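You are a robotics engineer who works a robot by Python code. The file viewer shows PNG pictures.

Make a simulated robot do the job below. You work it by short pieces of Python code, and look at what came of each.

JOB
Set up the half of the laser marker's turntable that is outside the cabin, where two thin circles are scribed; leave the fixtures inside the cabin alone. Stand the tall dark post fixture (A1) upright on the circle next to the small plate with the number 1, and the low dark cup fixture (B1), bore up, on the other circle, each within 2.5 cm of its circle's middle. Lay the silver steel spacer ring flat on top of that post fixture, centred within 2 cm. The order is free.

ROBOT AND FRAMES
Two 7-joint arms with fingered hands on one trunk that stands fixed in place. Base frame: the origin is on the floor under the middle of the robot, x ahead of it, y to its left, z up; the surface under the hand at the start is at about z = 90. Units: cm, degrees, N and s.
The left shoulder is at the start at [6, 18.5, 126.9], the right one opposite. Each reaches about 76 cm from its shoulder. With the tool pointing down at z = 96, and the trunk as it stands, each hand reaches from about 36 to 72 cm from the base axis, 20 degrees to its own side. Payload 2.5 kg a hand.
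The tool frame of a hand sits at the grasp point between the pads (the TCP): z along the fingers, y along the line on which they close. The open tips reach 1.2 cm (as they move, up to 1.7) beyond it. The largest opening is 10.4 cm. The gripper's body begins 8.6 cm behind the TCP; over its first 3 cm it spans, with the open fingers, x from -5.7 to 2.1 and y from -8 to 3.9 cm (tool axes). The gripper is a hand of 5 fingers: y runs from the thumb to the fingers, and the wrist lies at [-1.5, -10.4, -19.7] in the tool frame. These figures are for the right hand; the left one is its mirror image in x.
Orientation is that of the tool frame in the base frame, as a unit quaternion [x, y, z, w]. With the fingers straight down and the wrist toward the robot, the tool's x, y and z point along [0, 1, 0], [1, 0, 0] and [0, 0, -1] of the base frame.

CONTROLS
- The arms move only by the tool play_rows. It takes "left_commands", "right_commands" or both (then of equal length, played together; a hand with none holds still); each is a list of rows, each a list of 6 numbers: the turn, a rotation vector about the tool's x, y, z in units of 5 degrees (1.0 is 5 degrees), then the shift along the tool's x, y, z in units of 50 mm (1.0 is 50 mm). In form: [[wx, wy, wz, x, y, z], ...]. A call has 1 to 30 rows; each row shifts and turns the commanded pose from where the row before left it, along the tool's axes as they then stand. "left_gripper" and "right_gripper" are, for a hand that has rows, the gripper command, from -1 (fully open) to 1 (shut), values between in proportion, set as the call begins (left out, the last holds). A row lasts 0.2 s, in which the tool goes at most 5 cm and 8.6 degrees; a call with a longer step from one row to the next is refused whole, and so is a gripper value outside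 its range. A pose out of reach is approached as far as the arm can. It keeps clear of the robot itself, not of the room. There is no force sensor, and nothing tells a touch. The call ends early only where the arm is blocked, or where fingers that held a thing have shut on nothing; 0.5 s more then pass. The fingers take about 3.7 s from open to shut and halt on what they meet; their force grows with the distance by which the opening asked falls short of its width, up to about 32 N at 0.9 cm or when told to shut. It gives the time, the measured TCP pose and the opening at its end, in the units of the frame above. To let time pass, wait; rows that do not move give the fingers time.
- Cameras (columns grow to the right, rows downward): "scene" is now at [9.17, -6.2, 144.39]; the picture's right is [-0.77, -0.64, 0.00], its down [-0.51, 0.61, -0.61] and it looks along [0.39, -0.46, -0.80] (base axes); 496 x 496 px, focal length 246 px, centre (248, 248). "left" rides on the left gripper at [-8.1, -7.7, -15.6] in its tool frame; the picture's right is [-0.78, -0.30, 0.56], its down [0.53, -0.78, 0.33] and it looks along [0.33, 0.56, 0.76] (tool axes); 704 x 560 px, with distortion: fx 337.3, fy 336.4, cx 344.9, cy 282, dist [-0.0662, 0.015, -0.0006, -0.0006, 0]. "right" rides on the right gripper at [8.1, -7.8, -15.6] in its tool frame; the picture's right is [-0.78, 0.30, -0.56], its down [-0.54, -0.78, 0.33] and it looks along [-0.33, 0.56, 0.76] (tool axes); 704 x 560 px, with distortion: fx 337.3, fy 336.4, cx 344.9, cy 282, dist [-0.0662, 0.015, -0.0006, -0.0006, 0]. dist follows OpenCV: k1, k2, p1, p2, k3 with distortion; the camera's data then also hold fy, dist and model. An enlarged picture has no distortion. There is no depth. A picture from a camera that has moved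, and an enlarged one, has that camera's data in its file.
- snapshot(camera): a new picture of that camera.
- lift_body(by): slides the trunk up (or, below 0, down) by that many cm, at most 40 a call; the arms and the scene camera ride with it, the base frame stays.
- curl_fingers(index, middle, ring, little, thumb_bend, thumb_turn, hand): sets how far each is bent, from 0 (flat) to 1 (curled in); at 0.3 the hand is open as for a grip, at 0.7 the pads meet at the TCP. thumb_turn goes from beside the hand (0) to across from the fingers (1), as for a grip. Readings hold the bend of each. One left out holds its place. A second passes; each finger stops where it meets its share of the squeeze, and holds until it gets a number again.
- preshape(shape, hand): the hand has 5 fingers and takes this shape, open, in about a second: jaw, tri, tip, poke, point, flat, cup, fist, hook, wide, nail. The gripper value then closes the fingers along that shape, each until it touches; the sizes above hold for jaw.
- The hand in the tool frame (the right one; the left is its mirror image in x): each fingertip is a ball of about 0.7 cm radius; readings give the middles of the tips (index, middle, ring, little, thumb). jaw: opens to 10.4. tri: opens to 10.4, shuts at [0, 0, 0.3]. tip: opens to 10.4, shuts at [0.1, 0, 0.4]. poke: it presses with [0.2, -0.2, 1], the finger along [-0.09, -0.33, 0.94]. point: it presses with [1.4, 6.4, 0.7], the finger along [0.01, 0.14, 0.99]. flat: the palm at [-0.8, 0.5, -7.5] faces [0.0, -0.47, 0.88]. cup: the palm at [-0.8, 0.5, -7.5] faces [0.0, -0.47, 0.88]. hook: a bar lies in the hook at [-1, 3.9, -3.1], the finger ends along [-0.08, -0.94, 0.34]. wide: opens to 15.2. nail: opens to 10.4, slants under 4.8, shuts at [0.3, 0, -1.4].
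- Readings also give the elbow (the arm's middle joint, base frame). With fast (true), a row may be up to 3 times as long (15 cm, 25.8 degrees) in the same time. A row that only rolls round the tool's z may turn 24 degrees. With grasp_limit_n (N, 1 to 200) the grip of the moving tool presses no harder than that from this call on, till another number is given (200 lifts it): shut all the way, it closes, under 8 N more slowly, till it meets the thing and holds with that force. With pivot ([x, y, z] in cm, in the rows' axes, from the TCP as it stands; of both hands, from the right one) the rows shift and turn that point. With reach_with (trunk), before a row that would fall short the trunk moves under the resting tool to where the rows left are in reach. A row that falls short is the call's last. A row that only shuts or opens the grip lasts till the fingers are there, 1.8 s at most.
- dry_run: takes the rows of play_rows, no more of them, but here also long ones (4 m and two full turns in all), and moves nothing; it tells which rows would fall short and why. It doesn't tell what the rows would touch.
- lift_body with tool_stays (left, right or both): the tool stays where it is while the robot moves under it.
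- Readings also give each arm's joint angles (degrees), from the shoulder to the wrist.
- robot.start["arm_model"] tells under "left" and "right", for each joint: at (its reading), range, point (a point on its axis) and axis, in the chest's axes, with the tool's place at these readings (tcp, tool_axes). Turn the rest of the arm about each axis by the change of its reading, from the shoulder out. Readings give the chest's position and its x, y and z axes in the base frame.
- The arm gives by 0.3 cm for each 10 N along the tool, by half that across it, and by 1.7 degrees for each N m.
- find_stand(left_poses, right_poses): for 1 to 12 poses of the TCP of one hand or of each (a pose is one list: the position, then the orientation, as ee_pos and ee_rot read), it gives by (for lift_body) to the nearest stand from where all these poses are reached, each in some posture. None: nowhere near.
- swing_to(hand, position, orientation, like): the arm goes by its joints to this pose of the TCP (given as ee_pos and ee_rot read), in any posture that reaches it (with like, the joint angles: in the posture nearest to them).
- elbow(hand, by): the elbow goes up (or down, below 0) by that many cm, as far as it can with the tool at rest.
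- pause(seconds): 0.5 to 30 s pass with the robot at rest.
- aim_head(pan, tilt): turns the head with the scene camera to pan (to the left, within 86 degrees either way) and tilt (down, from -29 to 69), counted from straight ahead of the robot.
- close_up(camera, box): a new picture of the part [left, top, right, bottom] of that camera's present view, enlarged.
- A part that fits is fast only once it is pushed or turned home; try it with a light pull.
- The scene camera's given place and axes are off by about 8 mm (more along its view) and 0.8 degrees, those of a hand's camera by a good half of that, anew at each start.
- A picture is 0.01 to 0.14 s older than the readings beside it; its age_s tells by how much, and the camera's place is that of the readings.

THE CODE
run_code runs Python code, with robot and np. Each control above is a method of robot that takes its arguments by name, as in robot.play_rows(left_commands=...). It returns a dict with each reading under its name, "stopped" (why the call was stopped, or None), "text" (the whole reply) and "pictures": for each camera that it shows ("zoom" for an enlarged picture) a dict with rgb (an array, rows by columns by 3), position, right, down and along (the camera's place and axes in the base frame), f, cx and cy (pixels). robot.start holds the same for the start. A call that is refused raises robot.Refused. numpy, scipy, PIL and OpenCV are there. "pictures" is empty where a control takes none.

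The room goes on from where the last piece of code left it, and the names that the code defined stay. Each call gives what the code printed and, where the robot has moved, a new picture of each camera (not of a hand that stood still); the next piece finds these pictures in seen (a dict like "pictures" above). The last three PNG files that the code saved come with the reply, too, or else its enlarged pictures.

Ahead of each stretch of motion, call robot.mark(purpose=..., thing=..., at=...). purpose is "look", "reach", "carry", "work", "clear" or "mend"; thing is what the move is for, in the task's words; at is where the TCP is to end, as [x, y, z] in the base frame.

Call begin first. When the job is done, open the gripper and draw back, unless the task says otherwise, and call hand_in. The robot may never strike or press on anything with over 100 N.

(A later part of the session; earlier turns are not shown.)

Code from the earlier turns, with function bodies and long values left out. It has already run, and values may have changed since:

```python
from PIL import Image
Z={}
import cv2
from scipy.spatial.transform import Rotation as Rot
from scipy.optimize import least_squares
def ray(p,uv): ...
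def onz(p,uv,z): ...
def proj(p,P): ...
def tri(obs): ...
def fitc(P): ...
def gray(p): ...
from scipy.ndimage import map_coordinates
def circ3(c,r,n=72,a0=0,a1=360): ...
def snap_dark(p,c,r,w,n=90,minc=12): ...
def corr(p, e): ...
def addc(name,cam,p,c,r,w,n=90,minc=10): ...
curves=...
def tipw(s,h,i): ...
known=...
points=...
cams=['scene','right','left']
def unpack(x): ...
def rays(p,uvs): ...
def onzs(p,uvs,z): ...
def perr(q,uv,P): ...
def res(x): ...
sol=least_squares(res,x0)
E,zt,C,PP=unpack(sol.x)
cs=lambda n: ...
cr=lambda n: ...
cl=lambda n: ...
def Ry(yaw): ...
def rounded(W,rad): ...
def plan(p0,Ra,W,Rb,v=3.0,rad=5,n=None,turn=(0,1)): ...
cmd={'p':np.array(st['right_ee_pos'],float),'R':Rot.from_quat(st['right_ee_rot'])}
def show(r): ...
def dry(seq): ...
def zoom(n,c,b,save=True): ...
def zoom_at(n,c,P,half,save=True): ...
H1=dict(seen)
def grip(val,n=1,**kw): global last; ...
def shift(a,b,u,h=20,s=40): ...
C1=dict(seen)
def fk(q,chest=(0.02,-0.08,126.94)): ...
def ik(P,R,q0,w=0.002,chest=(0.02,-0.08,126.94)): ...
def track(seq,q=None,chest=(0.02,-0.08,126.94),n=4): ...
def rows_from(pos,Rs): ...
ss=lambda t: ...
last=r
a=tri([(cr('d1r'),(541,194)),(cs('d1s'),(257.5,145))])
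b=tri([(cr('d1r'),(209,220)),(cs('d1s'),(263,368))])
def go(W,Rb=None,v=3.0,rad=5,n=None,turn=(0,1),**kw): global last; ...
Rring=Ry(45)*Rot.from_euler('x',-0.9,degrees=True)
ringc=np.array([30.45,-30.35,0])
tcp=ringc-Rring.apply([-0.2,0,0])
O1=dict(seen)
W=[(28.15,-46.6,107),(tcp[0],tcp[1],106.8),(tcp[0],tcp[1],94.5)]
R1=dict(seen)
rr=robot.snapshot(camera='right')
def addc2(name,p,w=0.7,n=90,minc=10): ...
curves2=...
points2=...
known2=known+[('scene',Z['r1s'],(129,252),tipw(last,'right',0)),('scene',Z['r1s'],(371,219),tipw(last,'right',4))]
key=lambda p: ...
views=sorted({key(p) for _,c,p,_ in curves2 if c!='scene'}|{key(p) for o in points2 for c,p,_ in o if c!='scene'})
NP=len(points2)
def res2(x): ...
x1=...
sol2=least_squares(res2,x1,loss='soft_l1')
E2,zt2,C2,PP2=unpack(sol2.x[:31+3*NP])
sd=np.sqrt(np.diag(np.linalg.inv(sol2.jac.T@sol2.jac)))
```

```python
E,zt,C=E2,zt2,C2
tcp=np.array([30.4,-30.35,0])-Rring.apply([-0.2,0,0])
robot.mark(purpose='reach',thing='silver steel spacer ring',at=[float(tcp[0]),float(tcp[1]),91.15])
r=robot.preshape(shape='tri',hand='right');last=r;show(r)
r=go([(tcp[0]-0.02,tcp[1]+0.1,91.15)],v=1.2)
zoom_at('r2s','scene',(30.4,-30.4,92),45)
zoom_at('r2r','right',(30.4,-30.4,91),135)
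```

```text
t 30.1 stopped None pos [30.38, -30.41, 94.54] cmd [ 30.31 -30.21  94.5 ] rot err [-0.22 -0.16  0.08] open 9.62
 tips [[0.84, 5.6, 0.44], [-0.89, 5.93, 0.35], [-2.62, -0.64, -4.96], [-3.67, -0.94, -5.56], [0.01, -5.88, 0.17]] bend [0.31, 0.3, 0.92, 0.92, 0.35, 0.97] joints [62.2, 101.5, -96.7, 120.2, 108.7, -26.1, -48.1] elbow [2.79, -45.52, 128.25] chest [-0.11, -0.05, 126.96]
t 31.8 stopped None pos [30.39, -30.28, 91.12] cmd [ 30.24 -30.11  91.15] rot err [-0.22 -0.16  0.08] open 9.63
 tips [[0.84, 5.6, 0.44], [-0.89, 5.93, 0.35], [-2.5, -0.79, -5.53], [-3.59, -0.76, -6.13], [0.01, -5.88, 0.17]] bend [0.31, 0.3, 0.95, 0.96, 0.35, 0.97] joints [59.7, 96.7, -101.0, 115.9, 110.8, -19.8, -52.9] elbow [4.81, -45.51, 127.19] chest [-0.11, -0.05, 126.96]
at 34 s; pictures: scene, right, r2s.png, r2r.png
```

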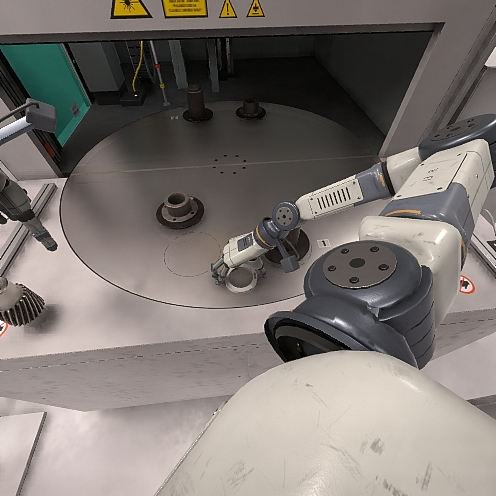

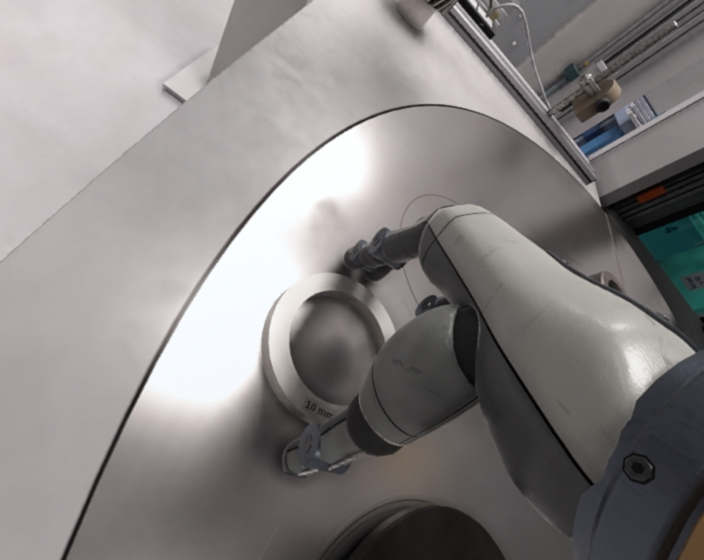

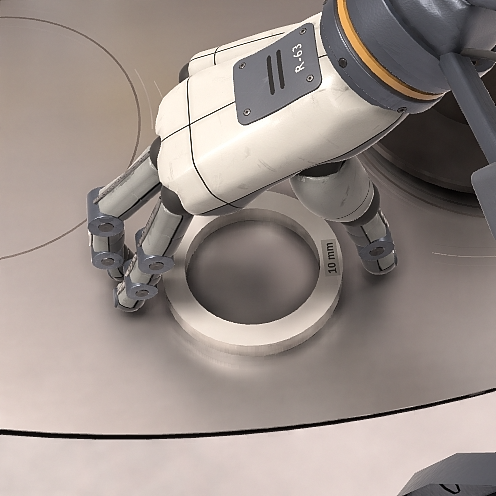

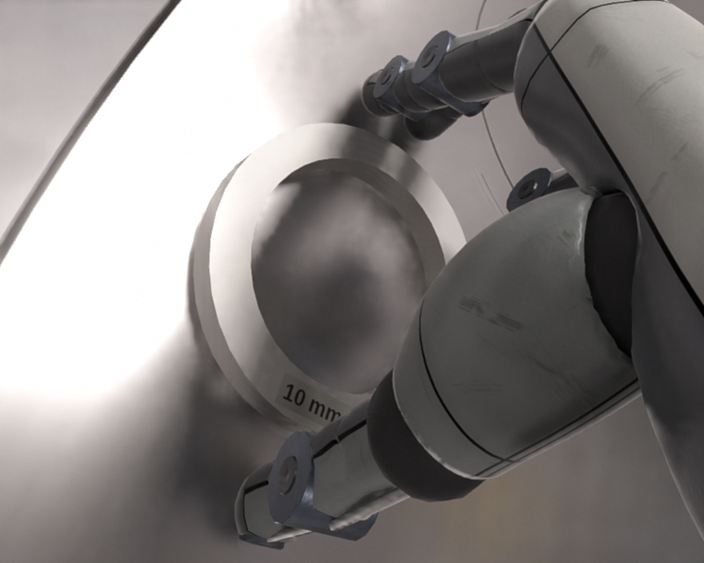

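```python
r=grip(1.0,grasp_limit_n=10)
zoom('r3r','right',[200,200,470,470])
if r['stopped'] is None and r['right_opening']>6.5:
    robot.mark(purpose='carry',thing='silver steel spacer ring',at=[28.7,-46.7,103.4])
    r=go([cmd['p']+[0,0,2.5]],v=0.8)
    zoom('r4r','right',[200,200,470,470])
zoom_at('r4s','scene',(30.4,-30.4,93),45)
```

```text
t 38.0 stopped None pos [30.2, -30.26, 91.19] cmd [ 30.24 -30.11  91.15] rot err [-0.5   0.08  0.22] open 8.57
 tips [[0.85, 4.8, 0.5], [-0.89, 4.63, 0.45], [-2.52, -0.72, -6.15], [-3.57, -0.64, -6.71], [0.07, -4.69, 0.35]] bend [0.36, 0.4, 0.99, 1.0, 0.38, 0.99] joints [59.7, 96.9, -100.9, 116.0, 110.5, -20.1, -52.5] elbow [4.35, -45.51, 127.41] chest [-0.13, -0.04, 126.96]
t 39.5 stopped None pos [30.28, -30.23, 93.68] cmd [ 30.24 -30.11  93.65] rot err [-0.22 -0.16  0.08] open 8.33
 tips [[0.88, 4.7, 0.65], [-0.89, 4.63, 0.45], [-2.46, -0.45, -6.44], [-3.76, -0.52, -7.0], [0.01, -4.79, 0.29]] bend [0.38, 0.4, 1.0, 1.0, 0.39, 0.99] joints [60.7, 100.5, -97.3, 119.3, 109.2, -24.1, -49.5] elbow [3.5, -45.66, 128.16] chest [-0.1, -0.06, 126.95]
at 39 s; pictures: scene, right, r3r.png, r4r.png, r4s.png
```

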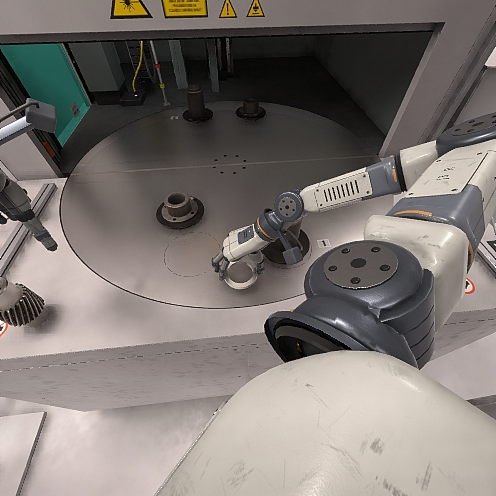

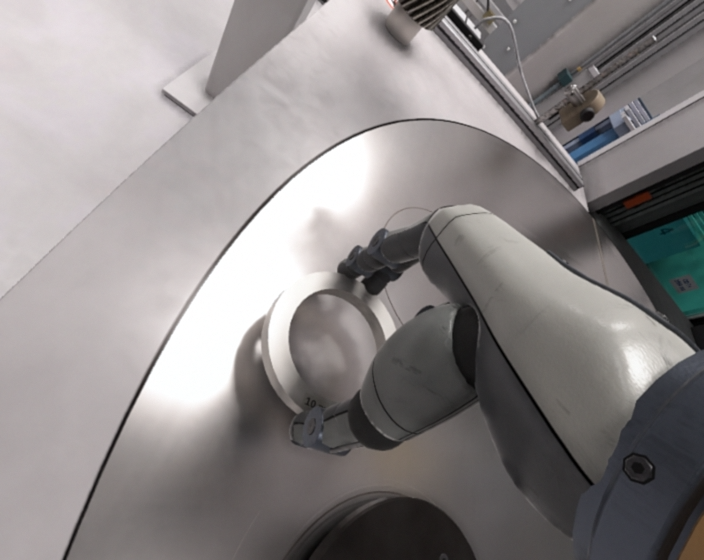

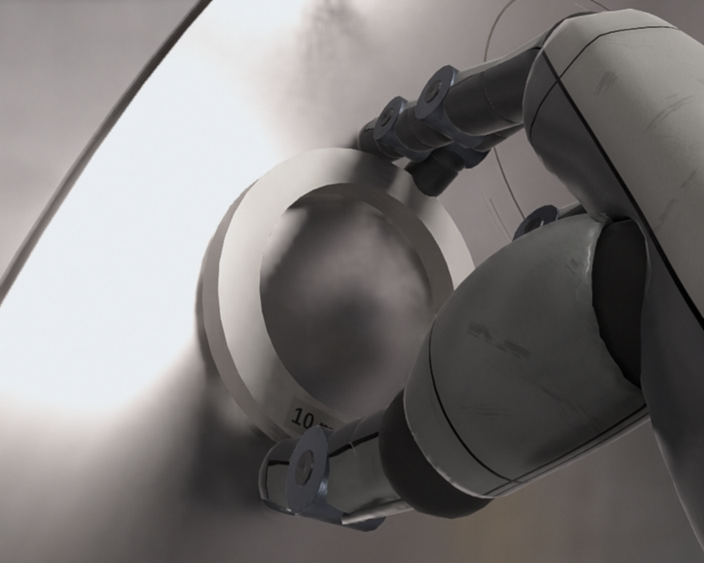

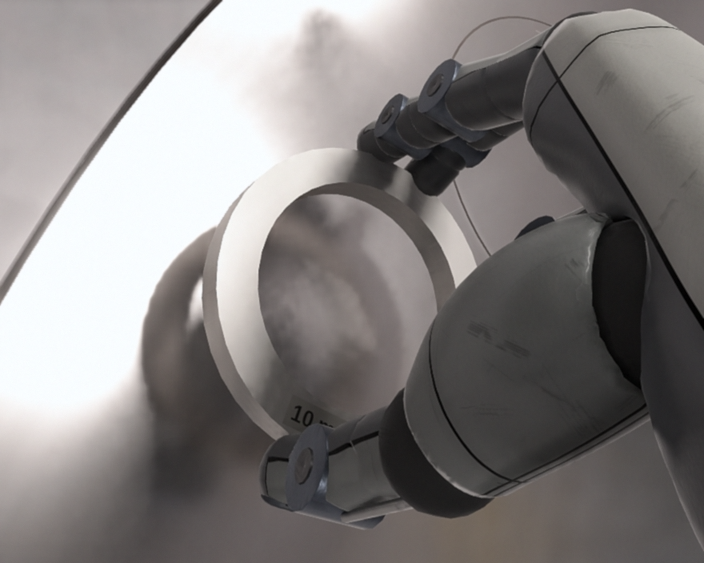

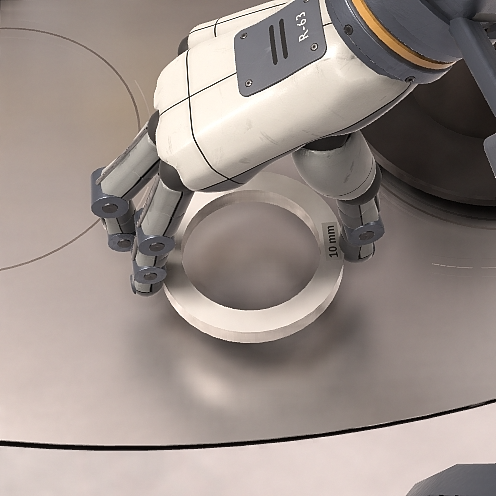

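```python
RO,RI=4.18,3.12
def ringfit(obs,c0,tiltsd=5):
    # obs: (cam, pts, radius, dz below the top face)
    def f(x):
        Rm=Rot.from_rotvec(np.radians([x[3],x[4],0]));nz=Rm.apply([0,0,1]);r=[x[3]/tiltsd,x[4]/tiltsd]
        for p,pts,rad,dz in obs:
            c=x[:3]-nz*dz;d=rays(p,pts);P=p['position']+d*(((c-p['position'])@nz)/(d@nz))[:,None]
            r+=list((np.linalg.norm(P-c,axis=1)-rad)/0.03)
        return np.array(r)
    s=least_squares(f,np.r_[c0,0,0],loss='soft_l1');return s.x,np.abs(s.fun[2:]).mean()*0.03
ob=[(cr('r4r'),[(258,283),(275,221),(338,182),(400,207),(455,285),(290,380)],RI,0),(cr('r4r'),[(216,283),(250,184),(335,147),(475,265),(245,375),(285,425)],RO,0),(cr('r4r'),[(203,290),(225,378),(272,436)],RO,1)]
obs_=[(cs('r4s'),[(181,250),(250,311),(321,250),(250,189),(205,294),(300,291)],RI,0),(cs('r4s'),[(250,332),(185,306),(315,307),(270,173)],RO,0),(cs('r4s'),[(250,343)],RO,1)]
print(ringfit(ob,[30.4,-30.3,93.5]),ringfit(obs_,[30.4,-30.3,93.5]),ringfit(ob+obs_,[30.4,-30.3,93.5]))
x,_=ringfit(ob+obs_,[30.4,-30.3,93.5])
off=x[:3]-cmd['p'];print(off)
post=np.array([28.7,-46.66,103.34])
tgt=post-off+[0,0,2.0];print(tgt)
W=[(cmd['p'][0],cmd['p'][1],106.5),(tgt[0],tgt[1],106.8),tgt]
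rows=plan(cmd['p'],cmd['R'],W,Rring,2.6,[6,2])
print(robot.dry_run(right_commands=rows)['text'])
track([((30.2,-30.1,100),Rring),((30.1,-31.6,105),Rring),((29.7,-36,106.5),Rring),((29.2,-41,106.5),Rring),(tgt,Rring)])
```

```text
(array([ 30.2 , -30.12,  93.72,  -3.32,   0.23]), np.float64(0.041043491125352494)) (array([ 30.41, -30.37,  93.42,   0.22,  -3.1 ]), np.float64(0.04131414022414015)) (array([ 30.16, -30.17,  93.84,  -2.01,   1.36]), np.float64(0.055671200702810036))
[-0.08 -0.06  0.19]
[ 28.78 -46.6  105.15]
every row is in reach
right fingertips at the last pose, as now bent (base frame): [[31.5, -42.7, 104.7], [32.7, -44.0, 104.9], [30.2, -48.7, 111.7], [30.9, -49.7, 112.2], [25.5, -49.9, 104.8]]
[ 30.2 -30.1 100. ] [ 65. 108. -88. 126. 110. -36. -43.] 0.0 [  0. -45. 130.]
[ 30.1 -31.6 105. ] [ 69. 112. -80. 125. 117. -47. -44.] 0.0 [ -2. -44. 130.]
[ 29.7 -36.  106.5] [ 72. 114. -80. 117. 124. -55. -54.] 0.0 [ -3. -44. 130.]
[ 29.2 -41.  106.5] [ 74. 114. -82. 106. 128. -61. -64.] 0.0 [ -3. -44. 130.]
[ 28.78 -46.6  105.15] [ 75. 110. -86.  90. 132. -67. -76.] 0.0 [ -1. -45. 129.]
at 39 s; pictures: scene
```

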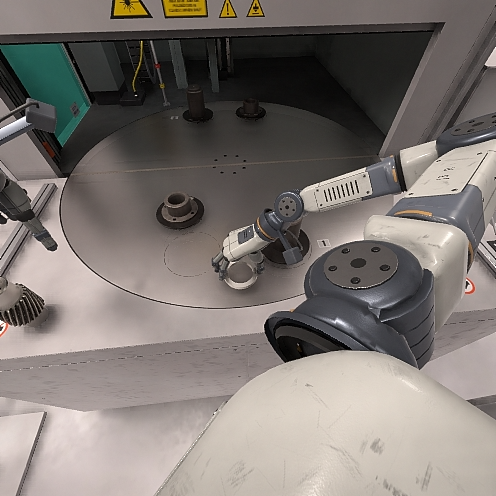

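```python
robot.mark(purpose='carry',thing='silver steel spacer ring',at=[28.65,-46.55,103.4])
tgt=np.array([28.65,-46.55,105.3])
r=go([(cmd['p'][0],cmd['p'][1],106.5),(tgt[0],tgt[1],106.8),tgt],Rring,v=2.6,rad=[6,2])
zoom('p1r','right',[230,250,430,450])
zoom_at('p1s','scene',(28.7,-46.66,104),26)
```

```text
t 43.3 stopped None pos [28.48, -46.32, 105.36] cmd [ 28.65 -46.55 105.3 ] rot err [-0.22 -0.16  0.23] open 8.37
 tips [[0.88, 4.7, 0.65], [-0.82, 4.63, 0.27], [-2.46, -0.45, -6.44], [-3.76, -0.52, -7.0], [-0.08, -4.71, 0.25]] bend [0.38, 0.4, 1.0, 1.0, 0.39, 0.99] joints [75.6, 110.9, -85.7, 91.3, 131.8, -67.3, -75.6] elbow [-1.56, -44.33, 128.82] chest [-0.1, -0.06, 126.97]
at 43 s; pictures: scene, right, p1r.png, p1s.png
```

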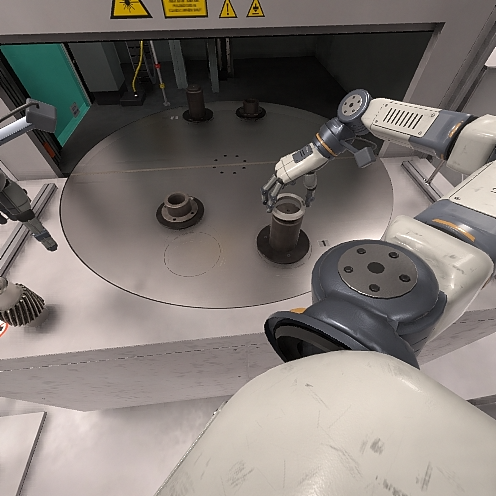

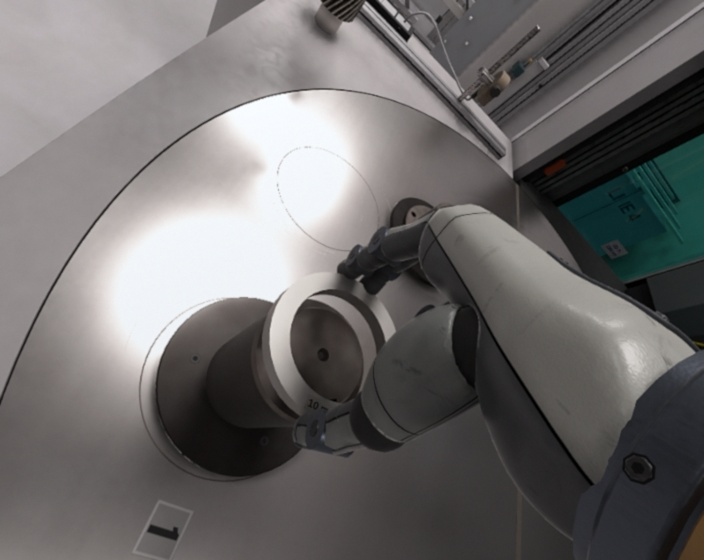

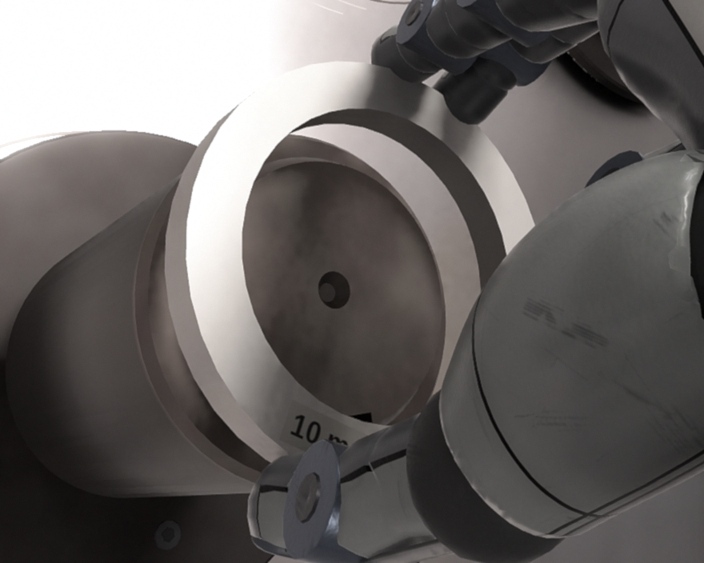

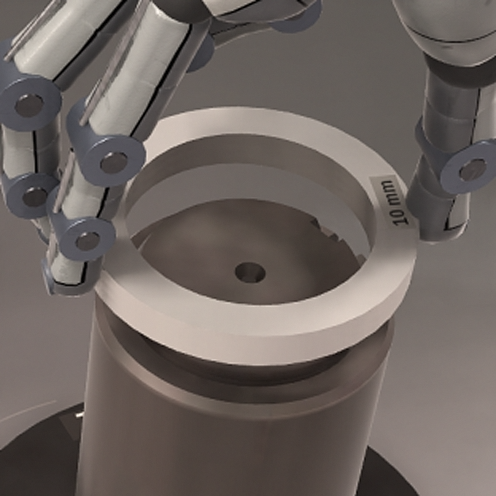

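```python
def snap_edge(p,pts,ctr,w=5):
    g=gray(p);out=[]
    for u in np.array(pts,float):
        d=u-ctr;d/=np.linalg.norm(d);tn=np.array([-d[1],d[0]]);t=np.linspace(-w,w,8*w+1)
        v=np.mean([map_coordinates(g,[(u+k*tn)[1]+t*d[1],(u+k*tn)[0]+t*d[0]],order=3) for k in (-1,0,1)],0)
        gr=np.abs(np.gradient(v));i=np.argmax(gr)
        if gr[i]*4>3 and 0<i<len(t)-1: out.append(u+d*t[i])
    return np.array(out)
def ringpts(x,rad,dz,n=72):
    Rm=Rot.from_rotvec(np.radians([x[3],x[4],0]));return Rm.apply(circ3([0,0,-dz],rad,n))+x[:3]
pr,ps=cr('p1r'),cs('p1s')
hole,e=tri([(pr,(334,289.5)),(ps,(249.5,272))]);print(hole,e)
cR=np.array([372,265]);cS=np.array([249,218])
ob=[(pr,snap_edge(pr,[(242,240),(250,190),(270,152),(300,124),(355,108),(400,116),(440,141),(475,180),(498,228),(246,285),(265,338),(300,385),(345,414)],cR),RI,0),
(pr,snap_edge(pr,[(186,240),(194,182),(212,139),(490,140),(515,180),(531,220),(190,295),(210,360),(245,412),(400,77)],cR),RO,0),
(pr,snap_edge(pr,[(165,255),(172,310),(195,375),(235,432),(178,185),(200,143)],cR),RO,1),
(pr,snap_edge(pr,[(340,124),(390,137),(430,167),(460,210),(478,260)],cR),RI,1)]
obs_=[(ps,snap_edge(ps,[(235,133),(190,139),(160,153),(290,141),(335,161),(365,193),(368,252),(335,286),(290,302),(255,305),(200,296),(160,273),(135,246)],cS),RI,0),
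(ps,snap_edge(ps,[(235,106),(190,110),(300,116),(350,139),(385,169),(260,337),(330,326),(180,321),(385,290)],cS),RO,0),
(ps,snap_edge(ps,[(260,366),(320,358),(370,335),(400,300),(190,355),(140,330),(110,303)],cS),RO,1),
(ps,snap_edge(ps,[(235,164),(190,169),(155,185),(290,172),(335,193)],cS),RI,1)]
for o in (ob,obs_,ob+obs_): 
    x,e=ringfit(o,[28.6,-46.5,105.3]);print(x,e,x[:3]-hole)
for p,o,nm in ((pr,ob,'f1'),(ps,obs_,'f2')):
    im=cv2.resize(p['rgb'],None,fx=2,fy=2,interpolation=cv2.INTER_CUBIC)
    for rad,dz in ((RI,0),(RO,0),(RO,1),(RI,1)):
        for u in proj(p,ringpts(x,rad,dz)): cv2.circle(im,(int(u[0]*2+1),int(u[1]*2+1)),1,(255,0,0),-1)
    for _,pts,_,_ in o:
        for u in pts: cv2.circle(im,(int(u[0]*2+1),int(u[1]*2+1)),3,(0,200,0),1)
    Image.fromarray(im).save(nm+'.png')
```

```text
[ 28.6  -46.62 103.32] [0.01, 0.01]
[ 28.69 -46.37 105.34  -0.46  -0.64] 0.00969359277450507 [0.09 0.25 2.02]
[ 28.75 -46.39 105.3   -0.53  -0.07] 0.004966530766829793 [0.15 0.23 1.98]
[ 28.71 -46.36 105.34  -0.37  -0.4 ] 0.014865550002226786 [0.11 0.26 2.02]
at 43 s; pictures: f1.png, f2.png
```

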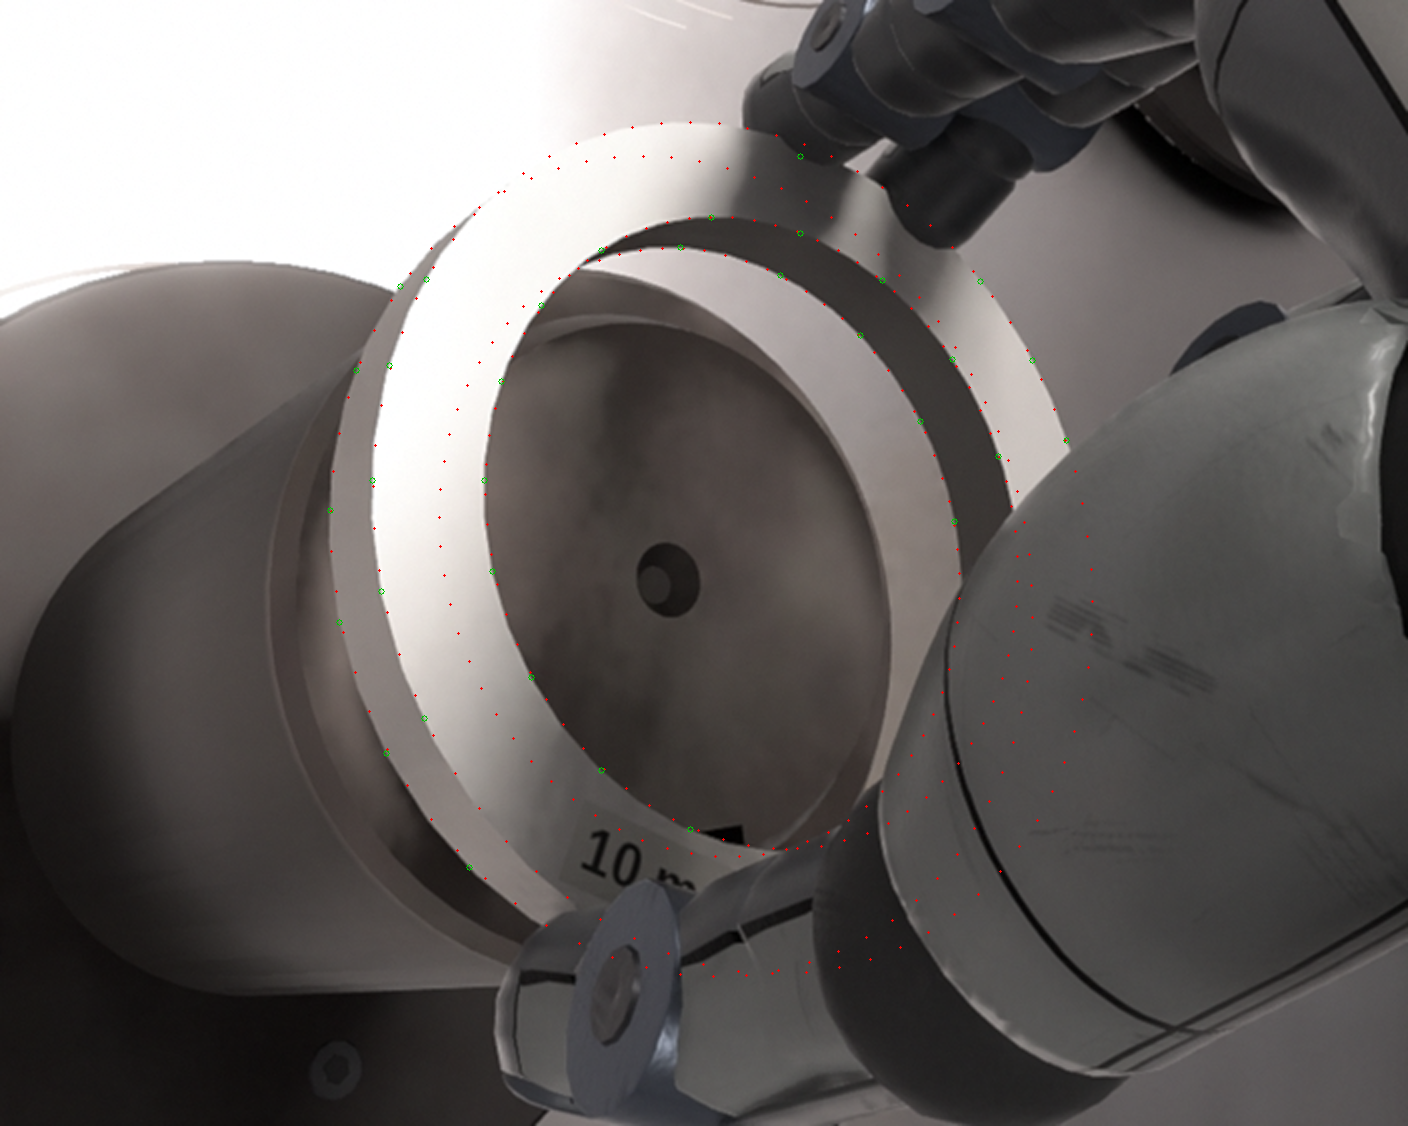

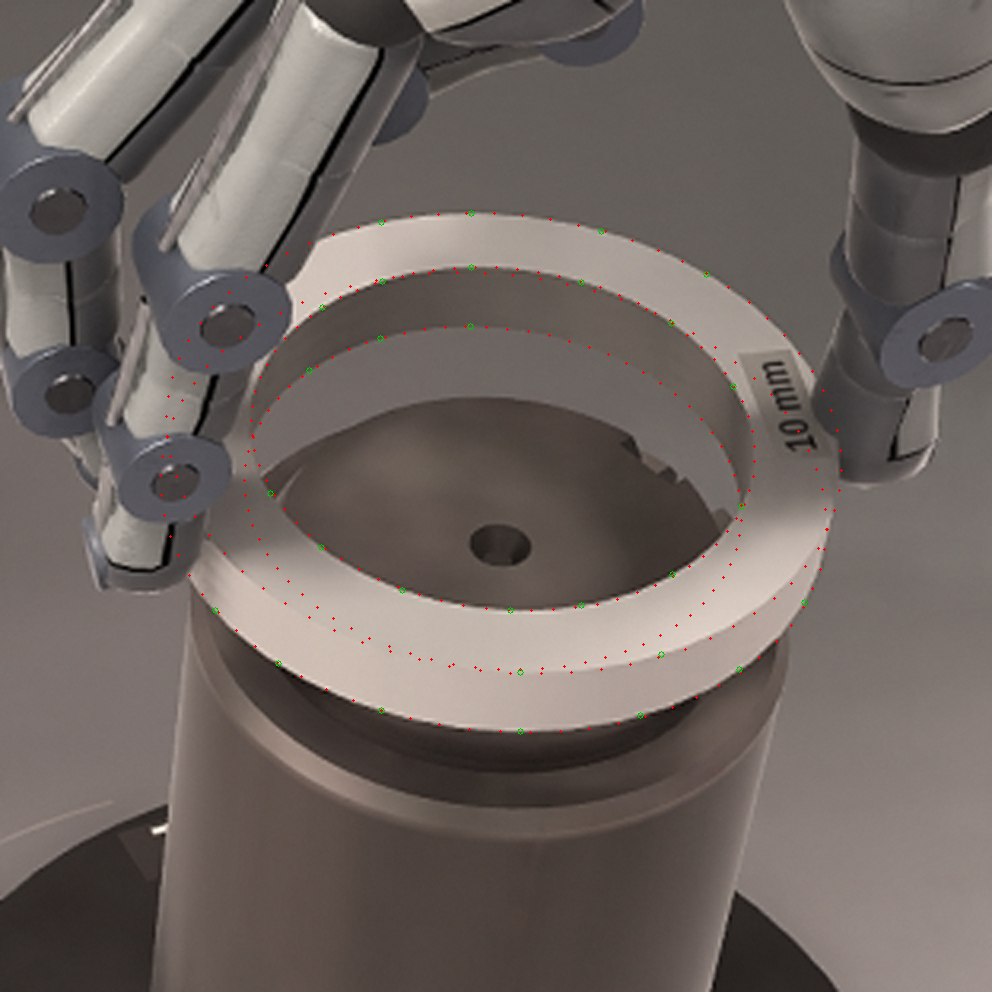

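```python
x_h,hole_h=x.copy(),hole.copy()
def angles_of(o,x):
    out=[]
    for p,pts,rad,dz in o:
        P=onzs(p,pts,x[2]-dz);out.append((np.arctan2(P[:,1]-x[1],P[:,0]-x[0]),rad,dz))
    return out
AR,AS=angles_of(ob,x_h),angles_of(obs_,x_h)
def find_hole(p,P):
    u=proj(p,P)[0];g=gray(p);rad=0.36*p['f']/((P-p['position'])@p['along'])
    best=None
    ci=proj(p,circ3(P,0.29,40))-u;co=proj(p,circ3(P,0.43,40))-u
    for dx in np.arange(-12,12.1,0.5):
        for dy in np.arange(-12,12.1,0.5):
            c=u+[dx,dy];s=np.clip(map_coordinates(g,(co+c)[:,::-1].T,order=1)-map_coordinates(g,(ci+c)[:,::-1].T,order=1),-5,15).sum()
            if best is None or s>best[0]: best=(s,c)
    c=best[1];e=snap_edge(p,(ci+co)/2+c,c,4)
    el=cv2.fitEllipse(e.astype(np.float32));return np.array(el[0]) if np.linalg.norm(el[0]-c)<3 else c
def measure(tag,xg):
    zoom(tag+'r','right',[230,250,430,450]);zoom_at(tag+'s','scene',(28.7,-46.66,104),26)
    pr,ps=cr(tag+'r'),cs(tag+'s')
    h,e=tri([(pr,find_hole(pr,hole_h)),(ps,find_hole(ps,hole_h))]);print('hole',h,e)
    x=xg.copy()
    for w in (12,7,5):
        O=[]
        for p,A in ((pr,AR),(ps,AS)):
            o=[]
            for a,rad,dz in A:
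                Rm=Rot.from_rotvec(np.radians([x[3],x[4],0]))
                P=Rm.apply(np.c_[rad*np.cos(a),rad*np.sin(a),np.full(len(a),-dz)])+x[:3]
                pts=snap_edge(p,proj(p,P),proj(p,x[:3])[0],w)
                if len(pts): o.append((p,pts,rad,dz))
            O.append(o)
        x,e=ringfit(O[0]+O[1],x[:3])
    for o in (O[0],O[1],O[0]+O[1]):
        y,e=ringfit(o,x[:3]);print(y,round(e,3),'off',y[:3]-h)
    return x,h
p0=cmd['p'].copy()
r=go([p0+[-0.11,-0.23,-0.8]],n=3)
x2,h2=measure('p2',x_h+[-0.11,-0.23,-0.8,0,0])
```

```text
t 44.4 stopped None pos [28.51, -46.93, 104.59] cmd [ 28.54 -46.78 104.5 ] rot err [-0.18 -0.05  0.08] open 8.15
 tips [[0.88, 4.7, 0.65], [-0.82, 4.63, 0.27], [-2.46, -0.45, -6.44], [-3.76, -0.52, -7.0], [-0.05, -4.62, 0.28]] bend [0.38, 0.4, 1.0, 1.0, 0.4, 0.99] joints [75.6, 110.3, -87.3, 89.8, 132.5, -66.7, -77.4] elbow [-1.02, -44.81, 128.95] chest [-0.11, -0.06, 126.97]
hole [ 28.61 -46.7  103.23] [0.03, 0.03]
[ 28.6  -46.81 104.56  -0.64  -0.26] 0.005 off [-0.01 -0.11  1.33]
[ 28.71 -46.75 104.53  -0.8    0.2 ] 0.005 off [ 0.1  -0.05  1.3 ]
[ 28.67 -46.8  104.49  -0.72  -0.38] 0.027 off [ 0.06 -0.1   1.26]
at 44 s; pictures: scene, right, p2r.png, p2s.png
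```

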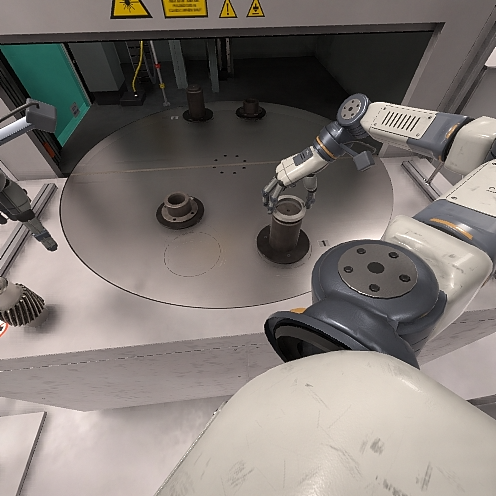

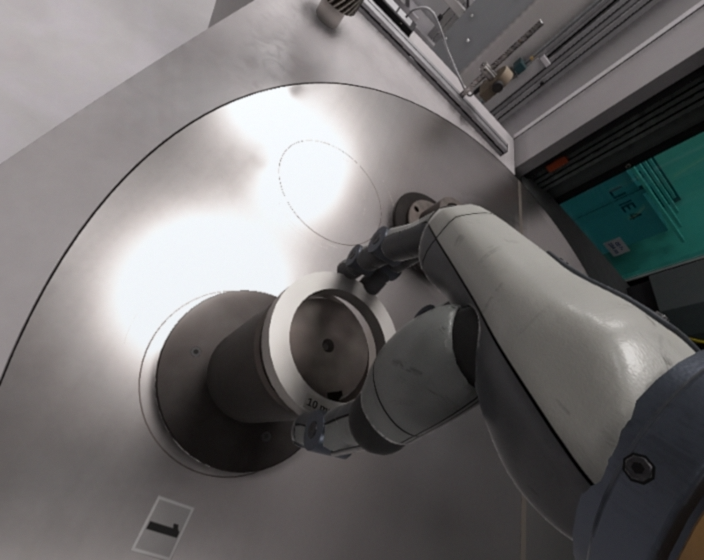

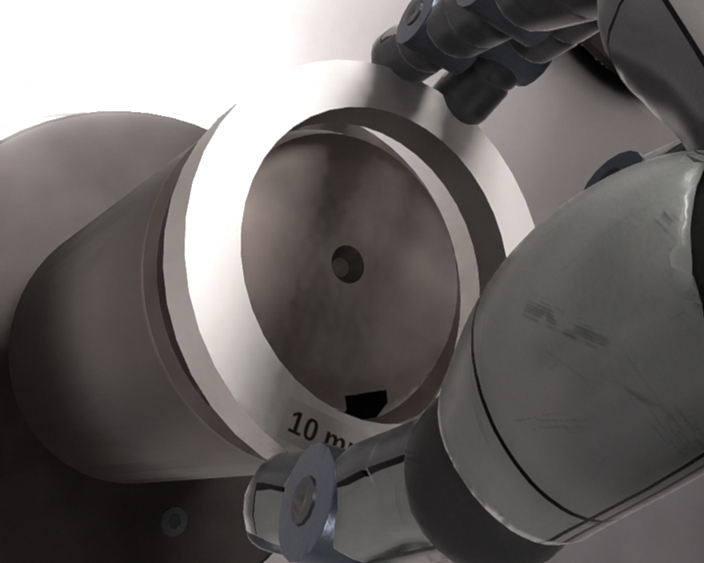

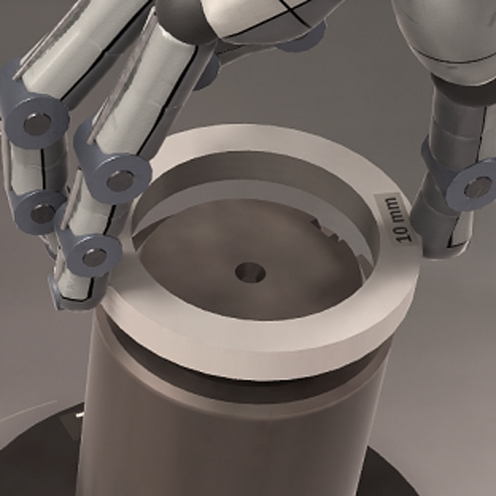

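```python
p0=cmd['p'].copy()
r=go([p0+[-0.03,0.07,-0.25],p0+[-0.03,0.07,-1.2]],n=6,rad=0.1)
x3,h3=measure('p3',x2+[-0.03,0.07,-1.15,0,0])
```

```text
t 45.9 stopped None pos [28.45, -46.72, 103.51] cmd [ 28.51 -46.71 103.3 ] rot err [-0.18 -0.05  0.08] open 8.38
 tips [[0.88, 4.7, 0.65], [-0.88, 4.61, 0.4], [-2.46, -0.45, -6.44], [-3.76, -0.52, -7.0], [0.1, -4.67, 0.36]] bend [0.38, 0.4, 1.0, 1.0, 0.39, 0.98] joints [75.4, 110.1, -89.5, 90.0, 133.2, -64.6, -78.9] elbow [-1.09, -44.55, 128.94] chest [-0.1, -0.06, 126.97]
hole [ 28.55 -46.65 103.24] [0.08, 0.08]
[ 28.45 -46.67 103.31  -0.64  -0.59] 0.009 off [-0.1  -0.02  0.07]
[ 28.55 -46.6  103.47  -0.53  -0.21] 0.005 off [0.   0.05 0.23]
[ 28.42 -46.68 103.41  -0.79   0.11] 0.05 off [-0.13 -0.03  0.17]
at 46 s; pictures: scene, right, p3r.png, p3s.png
```

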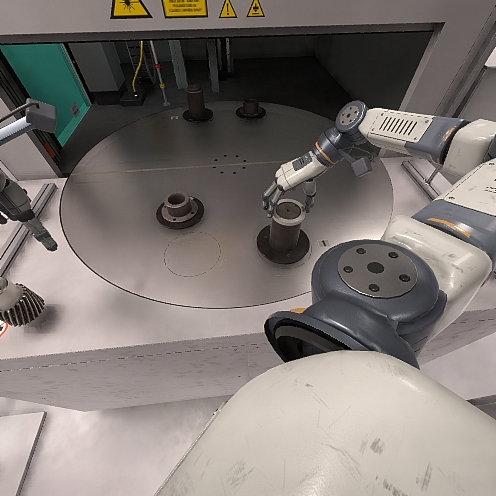

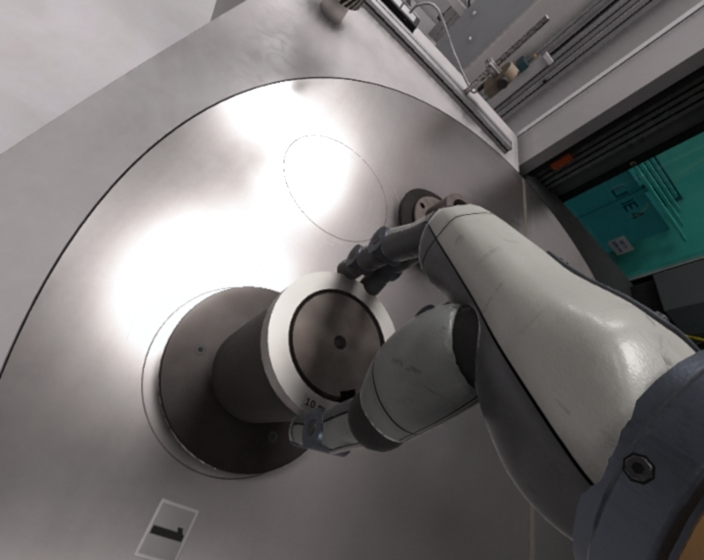

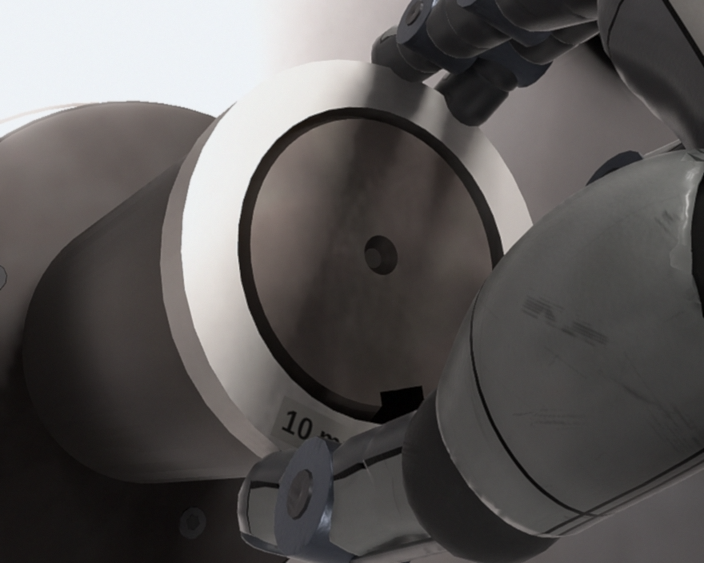

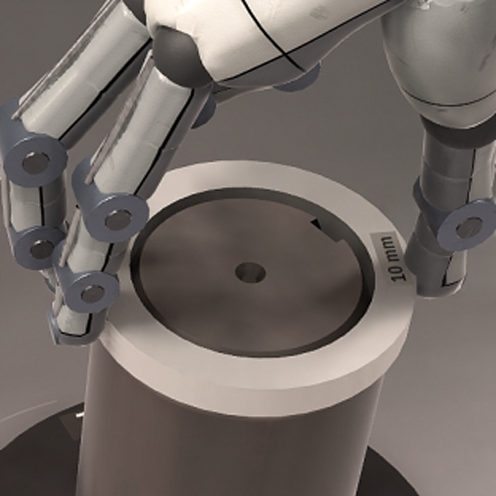

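```python
robot.mark(purpose='clear',thing='silver steel spacer ring',at=[28.5,-46.7,107.0])
r=grip(-1.0,grasp_limit_n=200)
tips=np.array(r['right_fingertips'])
if tips[4,1]<-5.5 and tips[0,1]>5.4:
    cupc=np.array([60.7,-36.55,0]);Rc=Ry(0);tc=cupc-Rc.apply([-0.45,0,0])
    W=[(cmd['p'][0],cmd['p'][1],107.5),(tc[0],tc[1],105),(tc[0],tc[1],100.3)]
    txt=robot.dry_run(right_commands=plan(cmd['p'],cmd['R'],W,Rc,3.5,[2.5,6],None,(0.15,0.9)))['text'];print(txt)
    if txt.startswith('every row'):
        robot.mark(purpose='reach',thing='low dark cup fixture (B1)',at=[float(tc[0]),float(tc[1]),93.7])
        r=go(W,Rc,v=3.5,rad=[2.5,6],turn=(0.15,0.9))
        if r['stopped'] is None:
            r=robot.preshape(shape='jaw',hand='right');last=r;show(r)
        zoom_at('k1r','right',(60.7,-36.55,94),120)
        zoom_at('k1s','scene',(60.7,-36.55,97),40)
zoom_at('k1p','scene',(28.6,-46.66,98),40)
```

```text
t 48.1 stopped None pos [28.45, -46.72, 103.51] cmd [ 28.51 -46.71 103.3 ] rot err [-0.22 -0.16  0.08] open 9.69
 tips [[0.8, 5.7, 0.45], [-0.92, 5.9, 0.42], [-2.51, -0.67, -5.45], [-3.66, -0.89, -6.17], [-0.05, -5.91, 0.11]] bend [0.31, 0.3, 0.95, 0.96, 0.35, 0.97] joints [75.4, 110.0, -89.6, 90.0, 133.2, -64.6, -79.0] elbow [-1.09, -44.55, 128.94] chest [-0.11, -0.05, 126.97]
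every row is in reach
right fingertips at the last pose, as now bent (base frame): [[66.4, -35.4, 100.1], [66.6, -37.1, 100.1], [60.0, -38.7, 105.9], [59.8, -39.9, 106.6], [54.8, -36.2, 100.3]]
t 52.6 stopped None pos [60.86, -36.14, 100.5] cmd [ 60.7 -36.1 100.3] rot err [-0.24 -0.08  0.24] open 9.69
 tips [[0.8, 5.7, 0.45], [-0.92, 5.9, 0.42], [-2.51, -0.67, -5.45], [-3.66, -0.89, -6.17], [-0.05, -5.91, 0.11]] bend [0.31, 0.3, 0.95, 0.96, 0.35, 0.97] joints [75.6, 49.9, -78.6, 55.5, 78.1, -48.1, 6.5] elbow [24.46, -37.88, 122.45] chest [-0.06, -0.06, 126.97]
t 53.8 stopped None pos [60.84, -36.17, 100.53] cmd [ 60.7 -36.1 100.3] rot err [-0.24 -0.08  0.24] open 9.69
 tips [[0.63, 5.51, 0.4], [-1.05, 5.86, 0.44], [-2.61, 5.12, 0.21], [-4.41, 4.83, -1.43], [-0.05, -5.91, 0.11]] bend [0.32, 0.3, 0.36, 0.4, 0.35, 0.97] joints [75.6, 50.0, -78.6, 55.6, 78.1, -48.1, 6.5] elbow [24.46, -37.88, 122.45] chest [-0.07, -0.06, 126.97]
at 57 s; pictures: scene, right, k1r.png, k1s.png, k1p.png
```

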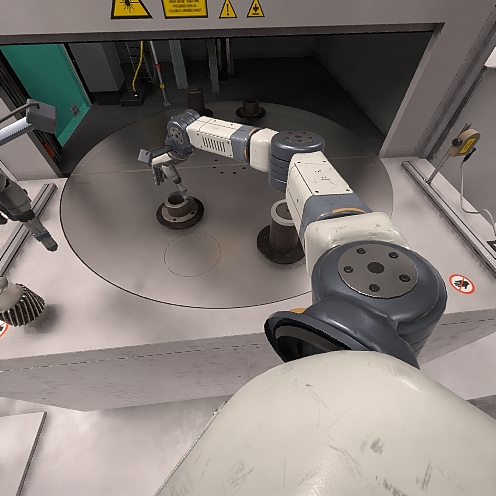

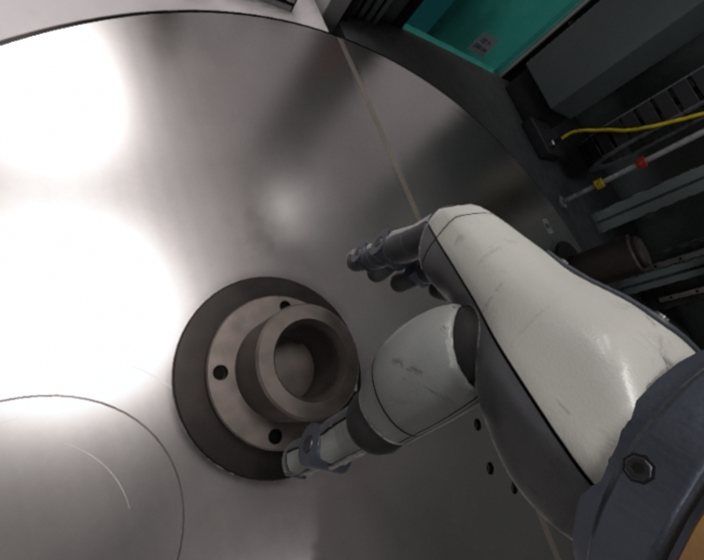

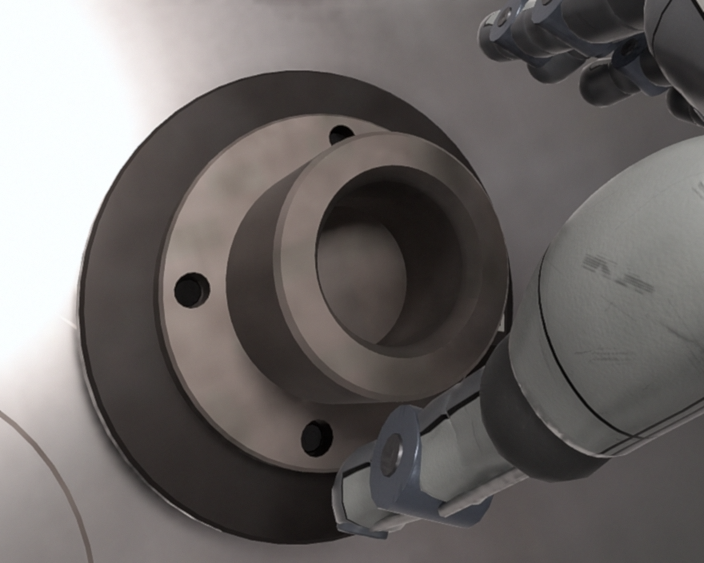

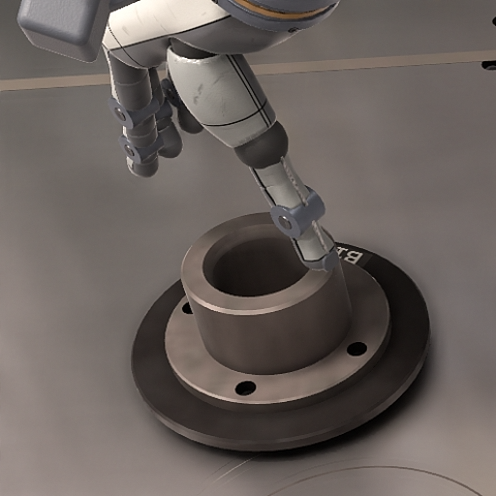

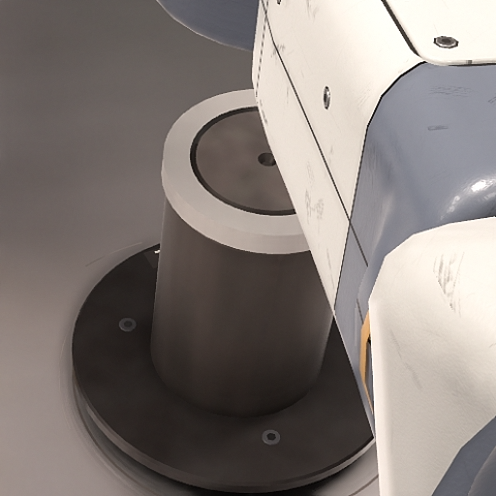

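```python
print(tri([(cr('k1r'),(192,290)),(cs('k1s'),(245,388))]),tri([(cr('k1r'),(317,438)),(cs('k1s'),(357,348.5))]))
for z in [96.1,96.3]:
    print(fitc(onzs(cr('k1r'),[(274,265),(300,177),(385,131),(480,187),(510,280),(400,402),(310,357)],z)),fitc(onzs(cs('k1s'),[(181,272),(255,315),(265,212),(337,255)],z)))
print(fitc(onzs(cr('k1r'),[(80,310),(140,150),(300,70),(420,112),(150,490),(300,543)],91.2)))
p=corr(seen['right'],E['right']);pts=snap_dark(p,C['c2'][:3],7.75,0.7);print(fitc(onzs(p,pts,zt)),len(pts))
track([((60.7,-36.1,93.7),Rc),((60.7,-36.1,97),Rc),((46.4,-27.8,97),Rc),((46.4,-27.8,94),Rc),((46.4,-27.8,104),Rc),((42,-28,115),Rc)])
```

```text
(array([ 58.66, -32.72,  91.94]), [0.0, 0.0]) (array([ 56.45, -38.07,  91.96]), [0.03, 0.03])
(array([ 60.99, -36.83]), np.float64(3.78), np.float64(0.033)) (array([ 60.78, -36.68]), np.float64(3.74), np.float64(0.028))
(array([ 60.91, -36.74]), np.float64(3.74), np.float64(0.033)) (array([ 60.56, -36.55]), np.float64(3.73), np.float64(0.028))
(array([ 60.99, -36.85]), np.float64(7.56), np.float64(0.057))
(array([ 46.6 , -28.31]), np.float64(7.77), np.float64(0.007)) 25
[ 60.7 -36.1  93.7] [ 68.  46. -79.  48.  80. -40.   3.] 0.0 [ 25. -37. 120.]
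[ 60.7 -36.1  97. ] [ 72.  48. -79.  53.  78. -44.   6.] 0.0 [ 25. -37. 121.]
[ 46.4 -27.8  97. ] [ 64.  73. -81. 111.  48. -51.  52.] 0.0 [ 15. -44. 123.]
[ 46.4 -27.8  94. ] [ 60.  71. -83. 108.  43. -47.  55.] 0.0 [ 16. -43. 122.]
[ 46.4 -27.8 104. ] [ 72.  75. -76. 115.  58. -61.  46.] 0.0 [ 15. -44. 125.]
[ 42. -28. 115.] [ 85.  81. -66. 123.  75. -78.  42.] 0.0 [ 12. -45. 127.]
at 57 s; pictures: none, as the robot has not moved
```

```python
robot.mark(purpose='reach',thing='low dark cup fixture (B1)',at=[60.75,-36.25,93.6])
r=go([(60.75,-36.25,98),(60.75,-36.25,93.6)],v=2.0,rad=1)
if r['stopped'] is None:
    r=grip(1.0)
    zoom('k2r','right',[170,210,450,490])
    if r['stopped'] is None and r['right_opening']>5:
        robot.mark(purpose='carry',thing='low dark cup fixture (B1)',at=[46.4,-27.8,94.0])
        r=go([(60.75,-36.25,97.0)],v=1.2)
        zoom('k3r','right',[170,210,450,490])
zoom_at('k3s','scene',(60.7,-36.55,97),40)
```

```text
t 59.6 stopped None pos [60.66, -36.35, 93.7] cmd [ 60.75 -36.25  93.6 ] rot err [-0.24 -0.08  0.24] open 9.68
 tips [[0.55, 5.67, 0.2], [-1.05, 5.86, 0.44], [-2.72, 6.01, -0.01], [-4.42, 5.64, -1.92], [-0.05, -5.91, 0.11]] bend [0.31, 0.3, 0.3, 0.3, 0.35, 0.97] joints [69.0, 45.9, -80.7, 47.6, 81.7, -38.8, 2.0] elbow [24.99, -36.31, 119.8] chest [0.04, 0.05, 126.82]
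t 62.0 stopped None pos [60.56, -36.42, 93.6] cmd [ 60.75 -36.25  93.6 ] rot err [-0.32  0.49  0.16] open 6.55
 tips [[0.6, 4.4, 0.59], [-1.12, 4.3, 0.34], [-2.75, 4.22, 0.0], [-4.3, 4.37, -1.24], [-0.03, -3.9, 0.21]] bend [0.41, 0.42, 0.44, 0.44, 0.49, 0.99] joints [69.2, 45.7, -80.7, 47.3, 81.8, -39.5, 1.8] elbow [25.01, -36.52, 119.92] chest [0.02, 0.06, 126.82]
t 63.5 stopped None pos [60.7, -36.43, 97.01] cmd [ 60.75 -36.25  97.  ] rot err [-0.08 -0.08  0.  ] open 6.4
 tips [[0.6, 4.4, 0.59], [-1.17, 4.37, 0.38], [-2.76, 4.1, -0.01], [-4.3, 4.37, -1.24], [-0.03, -3.9, 0.21]] bend [0.41, 0.42, 0.44, 0.44, 0.5, 0.99] joints [72.6, 48.4, -80.0, 52.1, 79.9, -43.5, 4.5] elbow [24.31, -37.46, 121.49] chest [0.03, -0.09, 126.8]
at 64 s; pictures: scene, right, k2r.png, k3r.png, k3s.png
```

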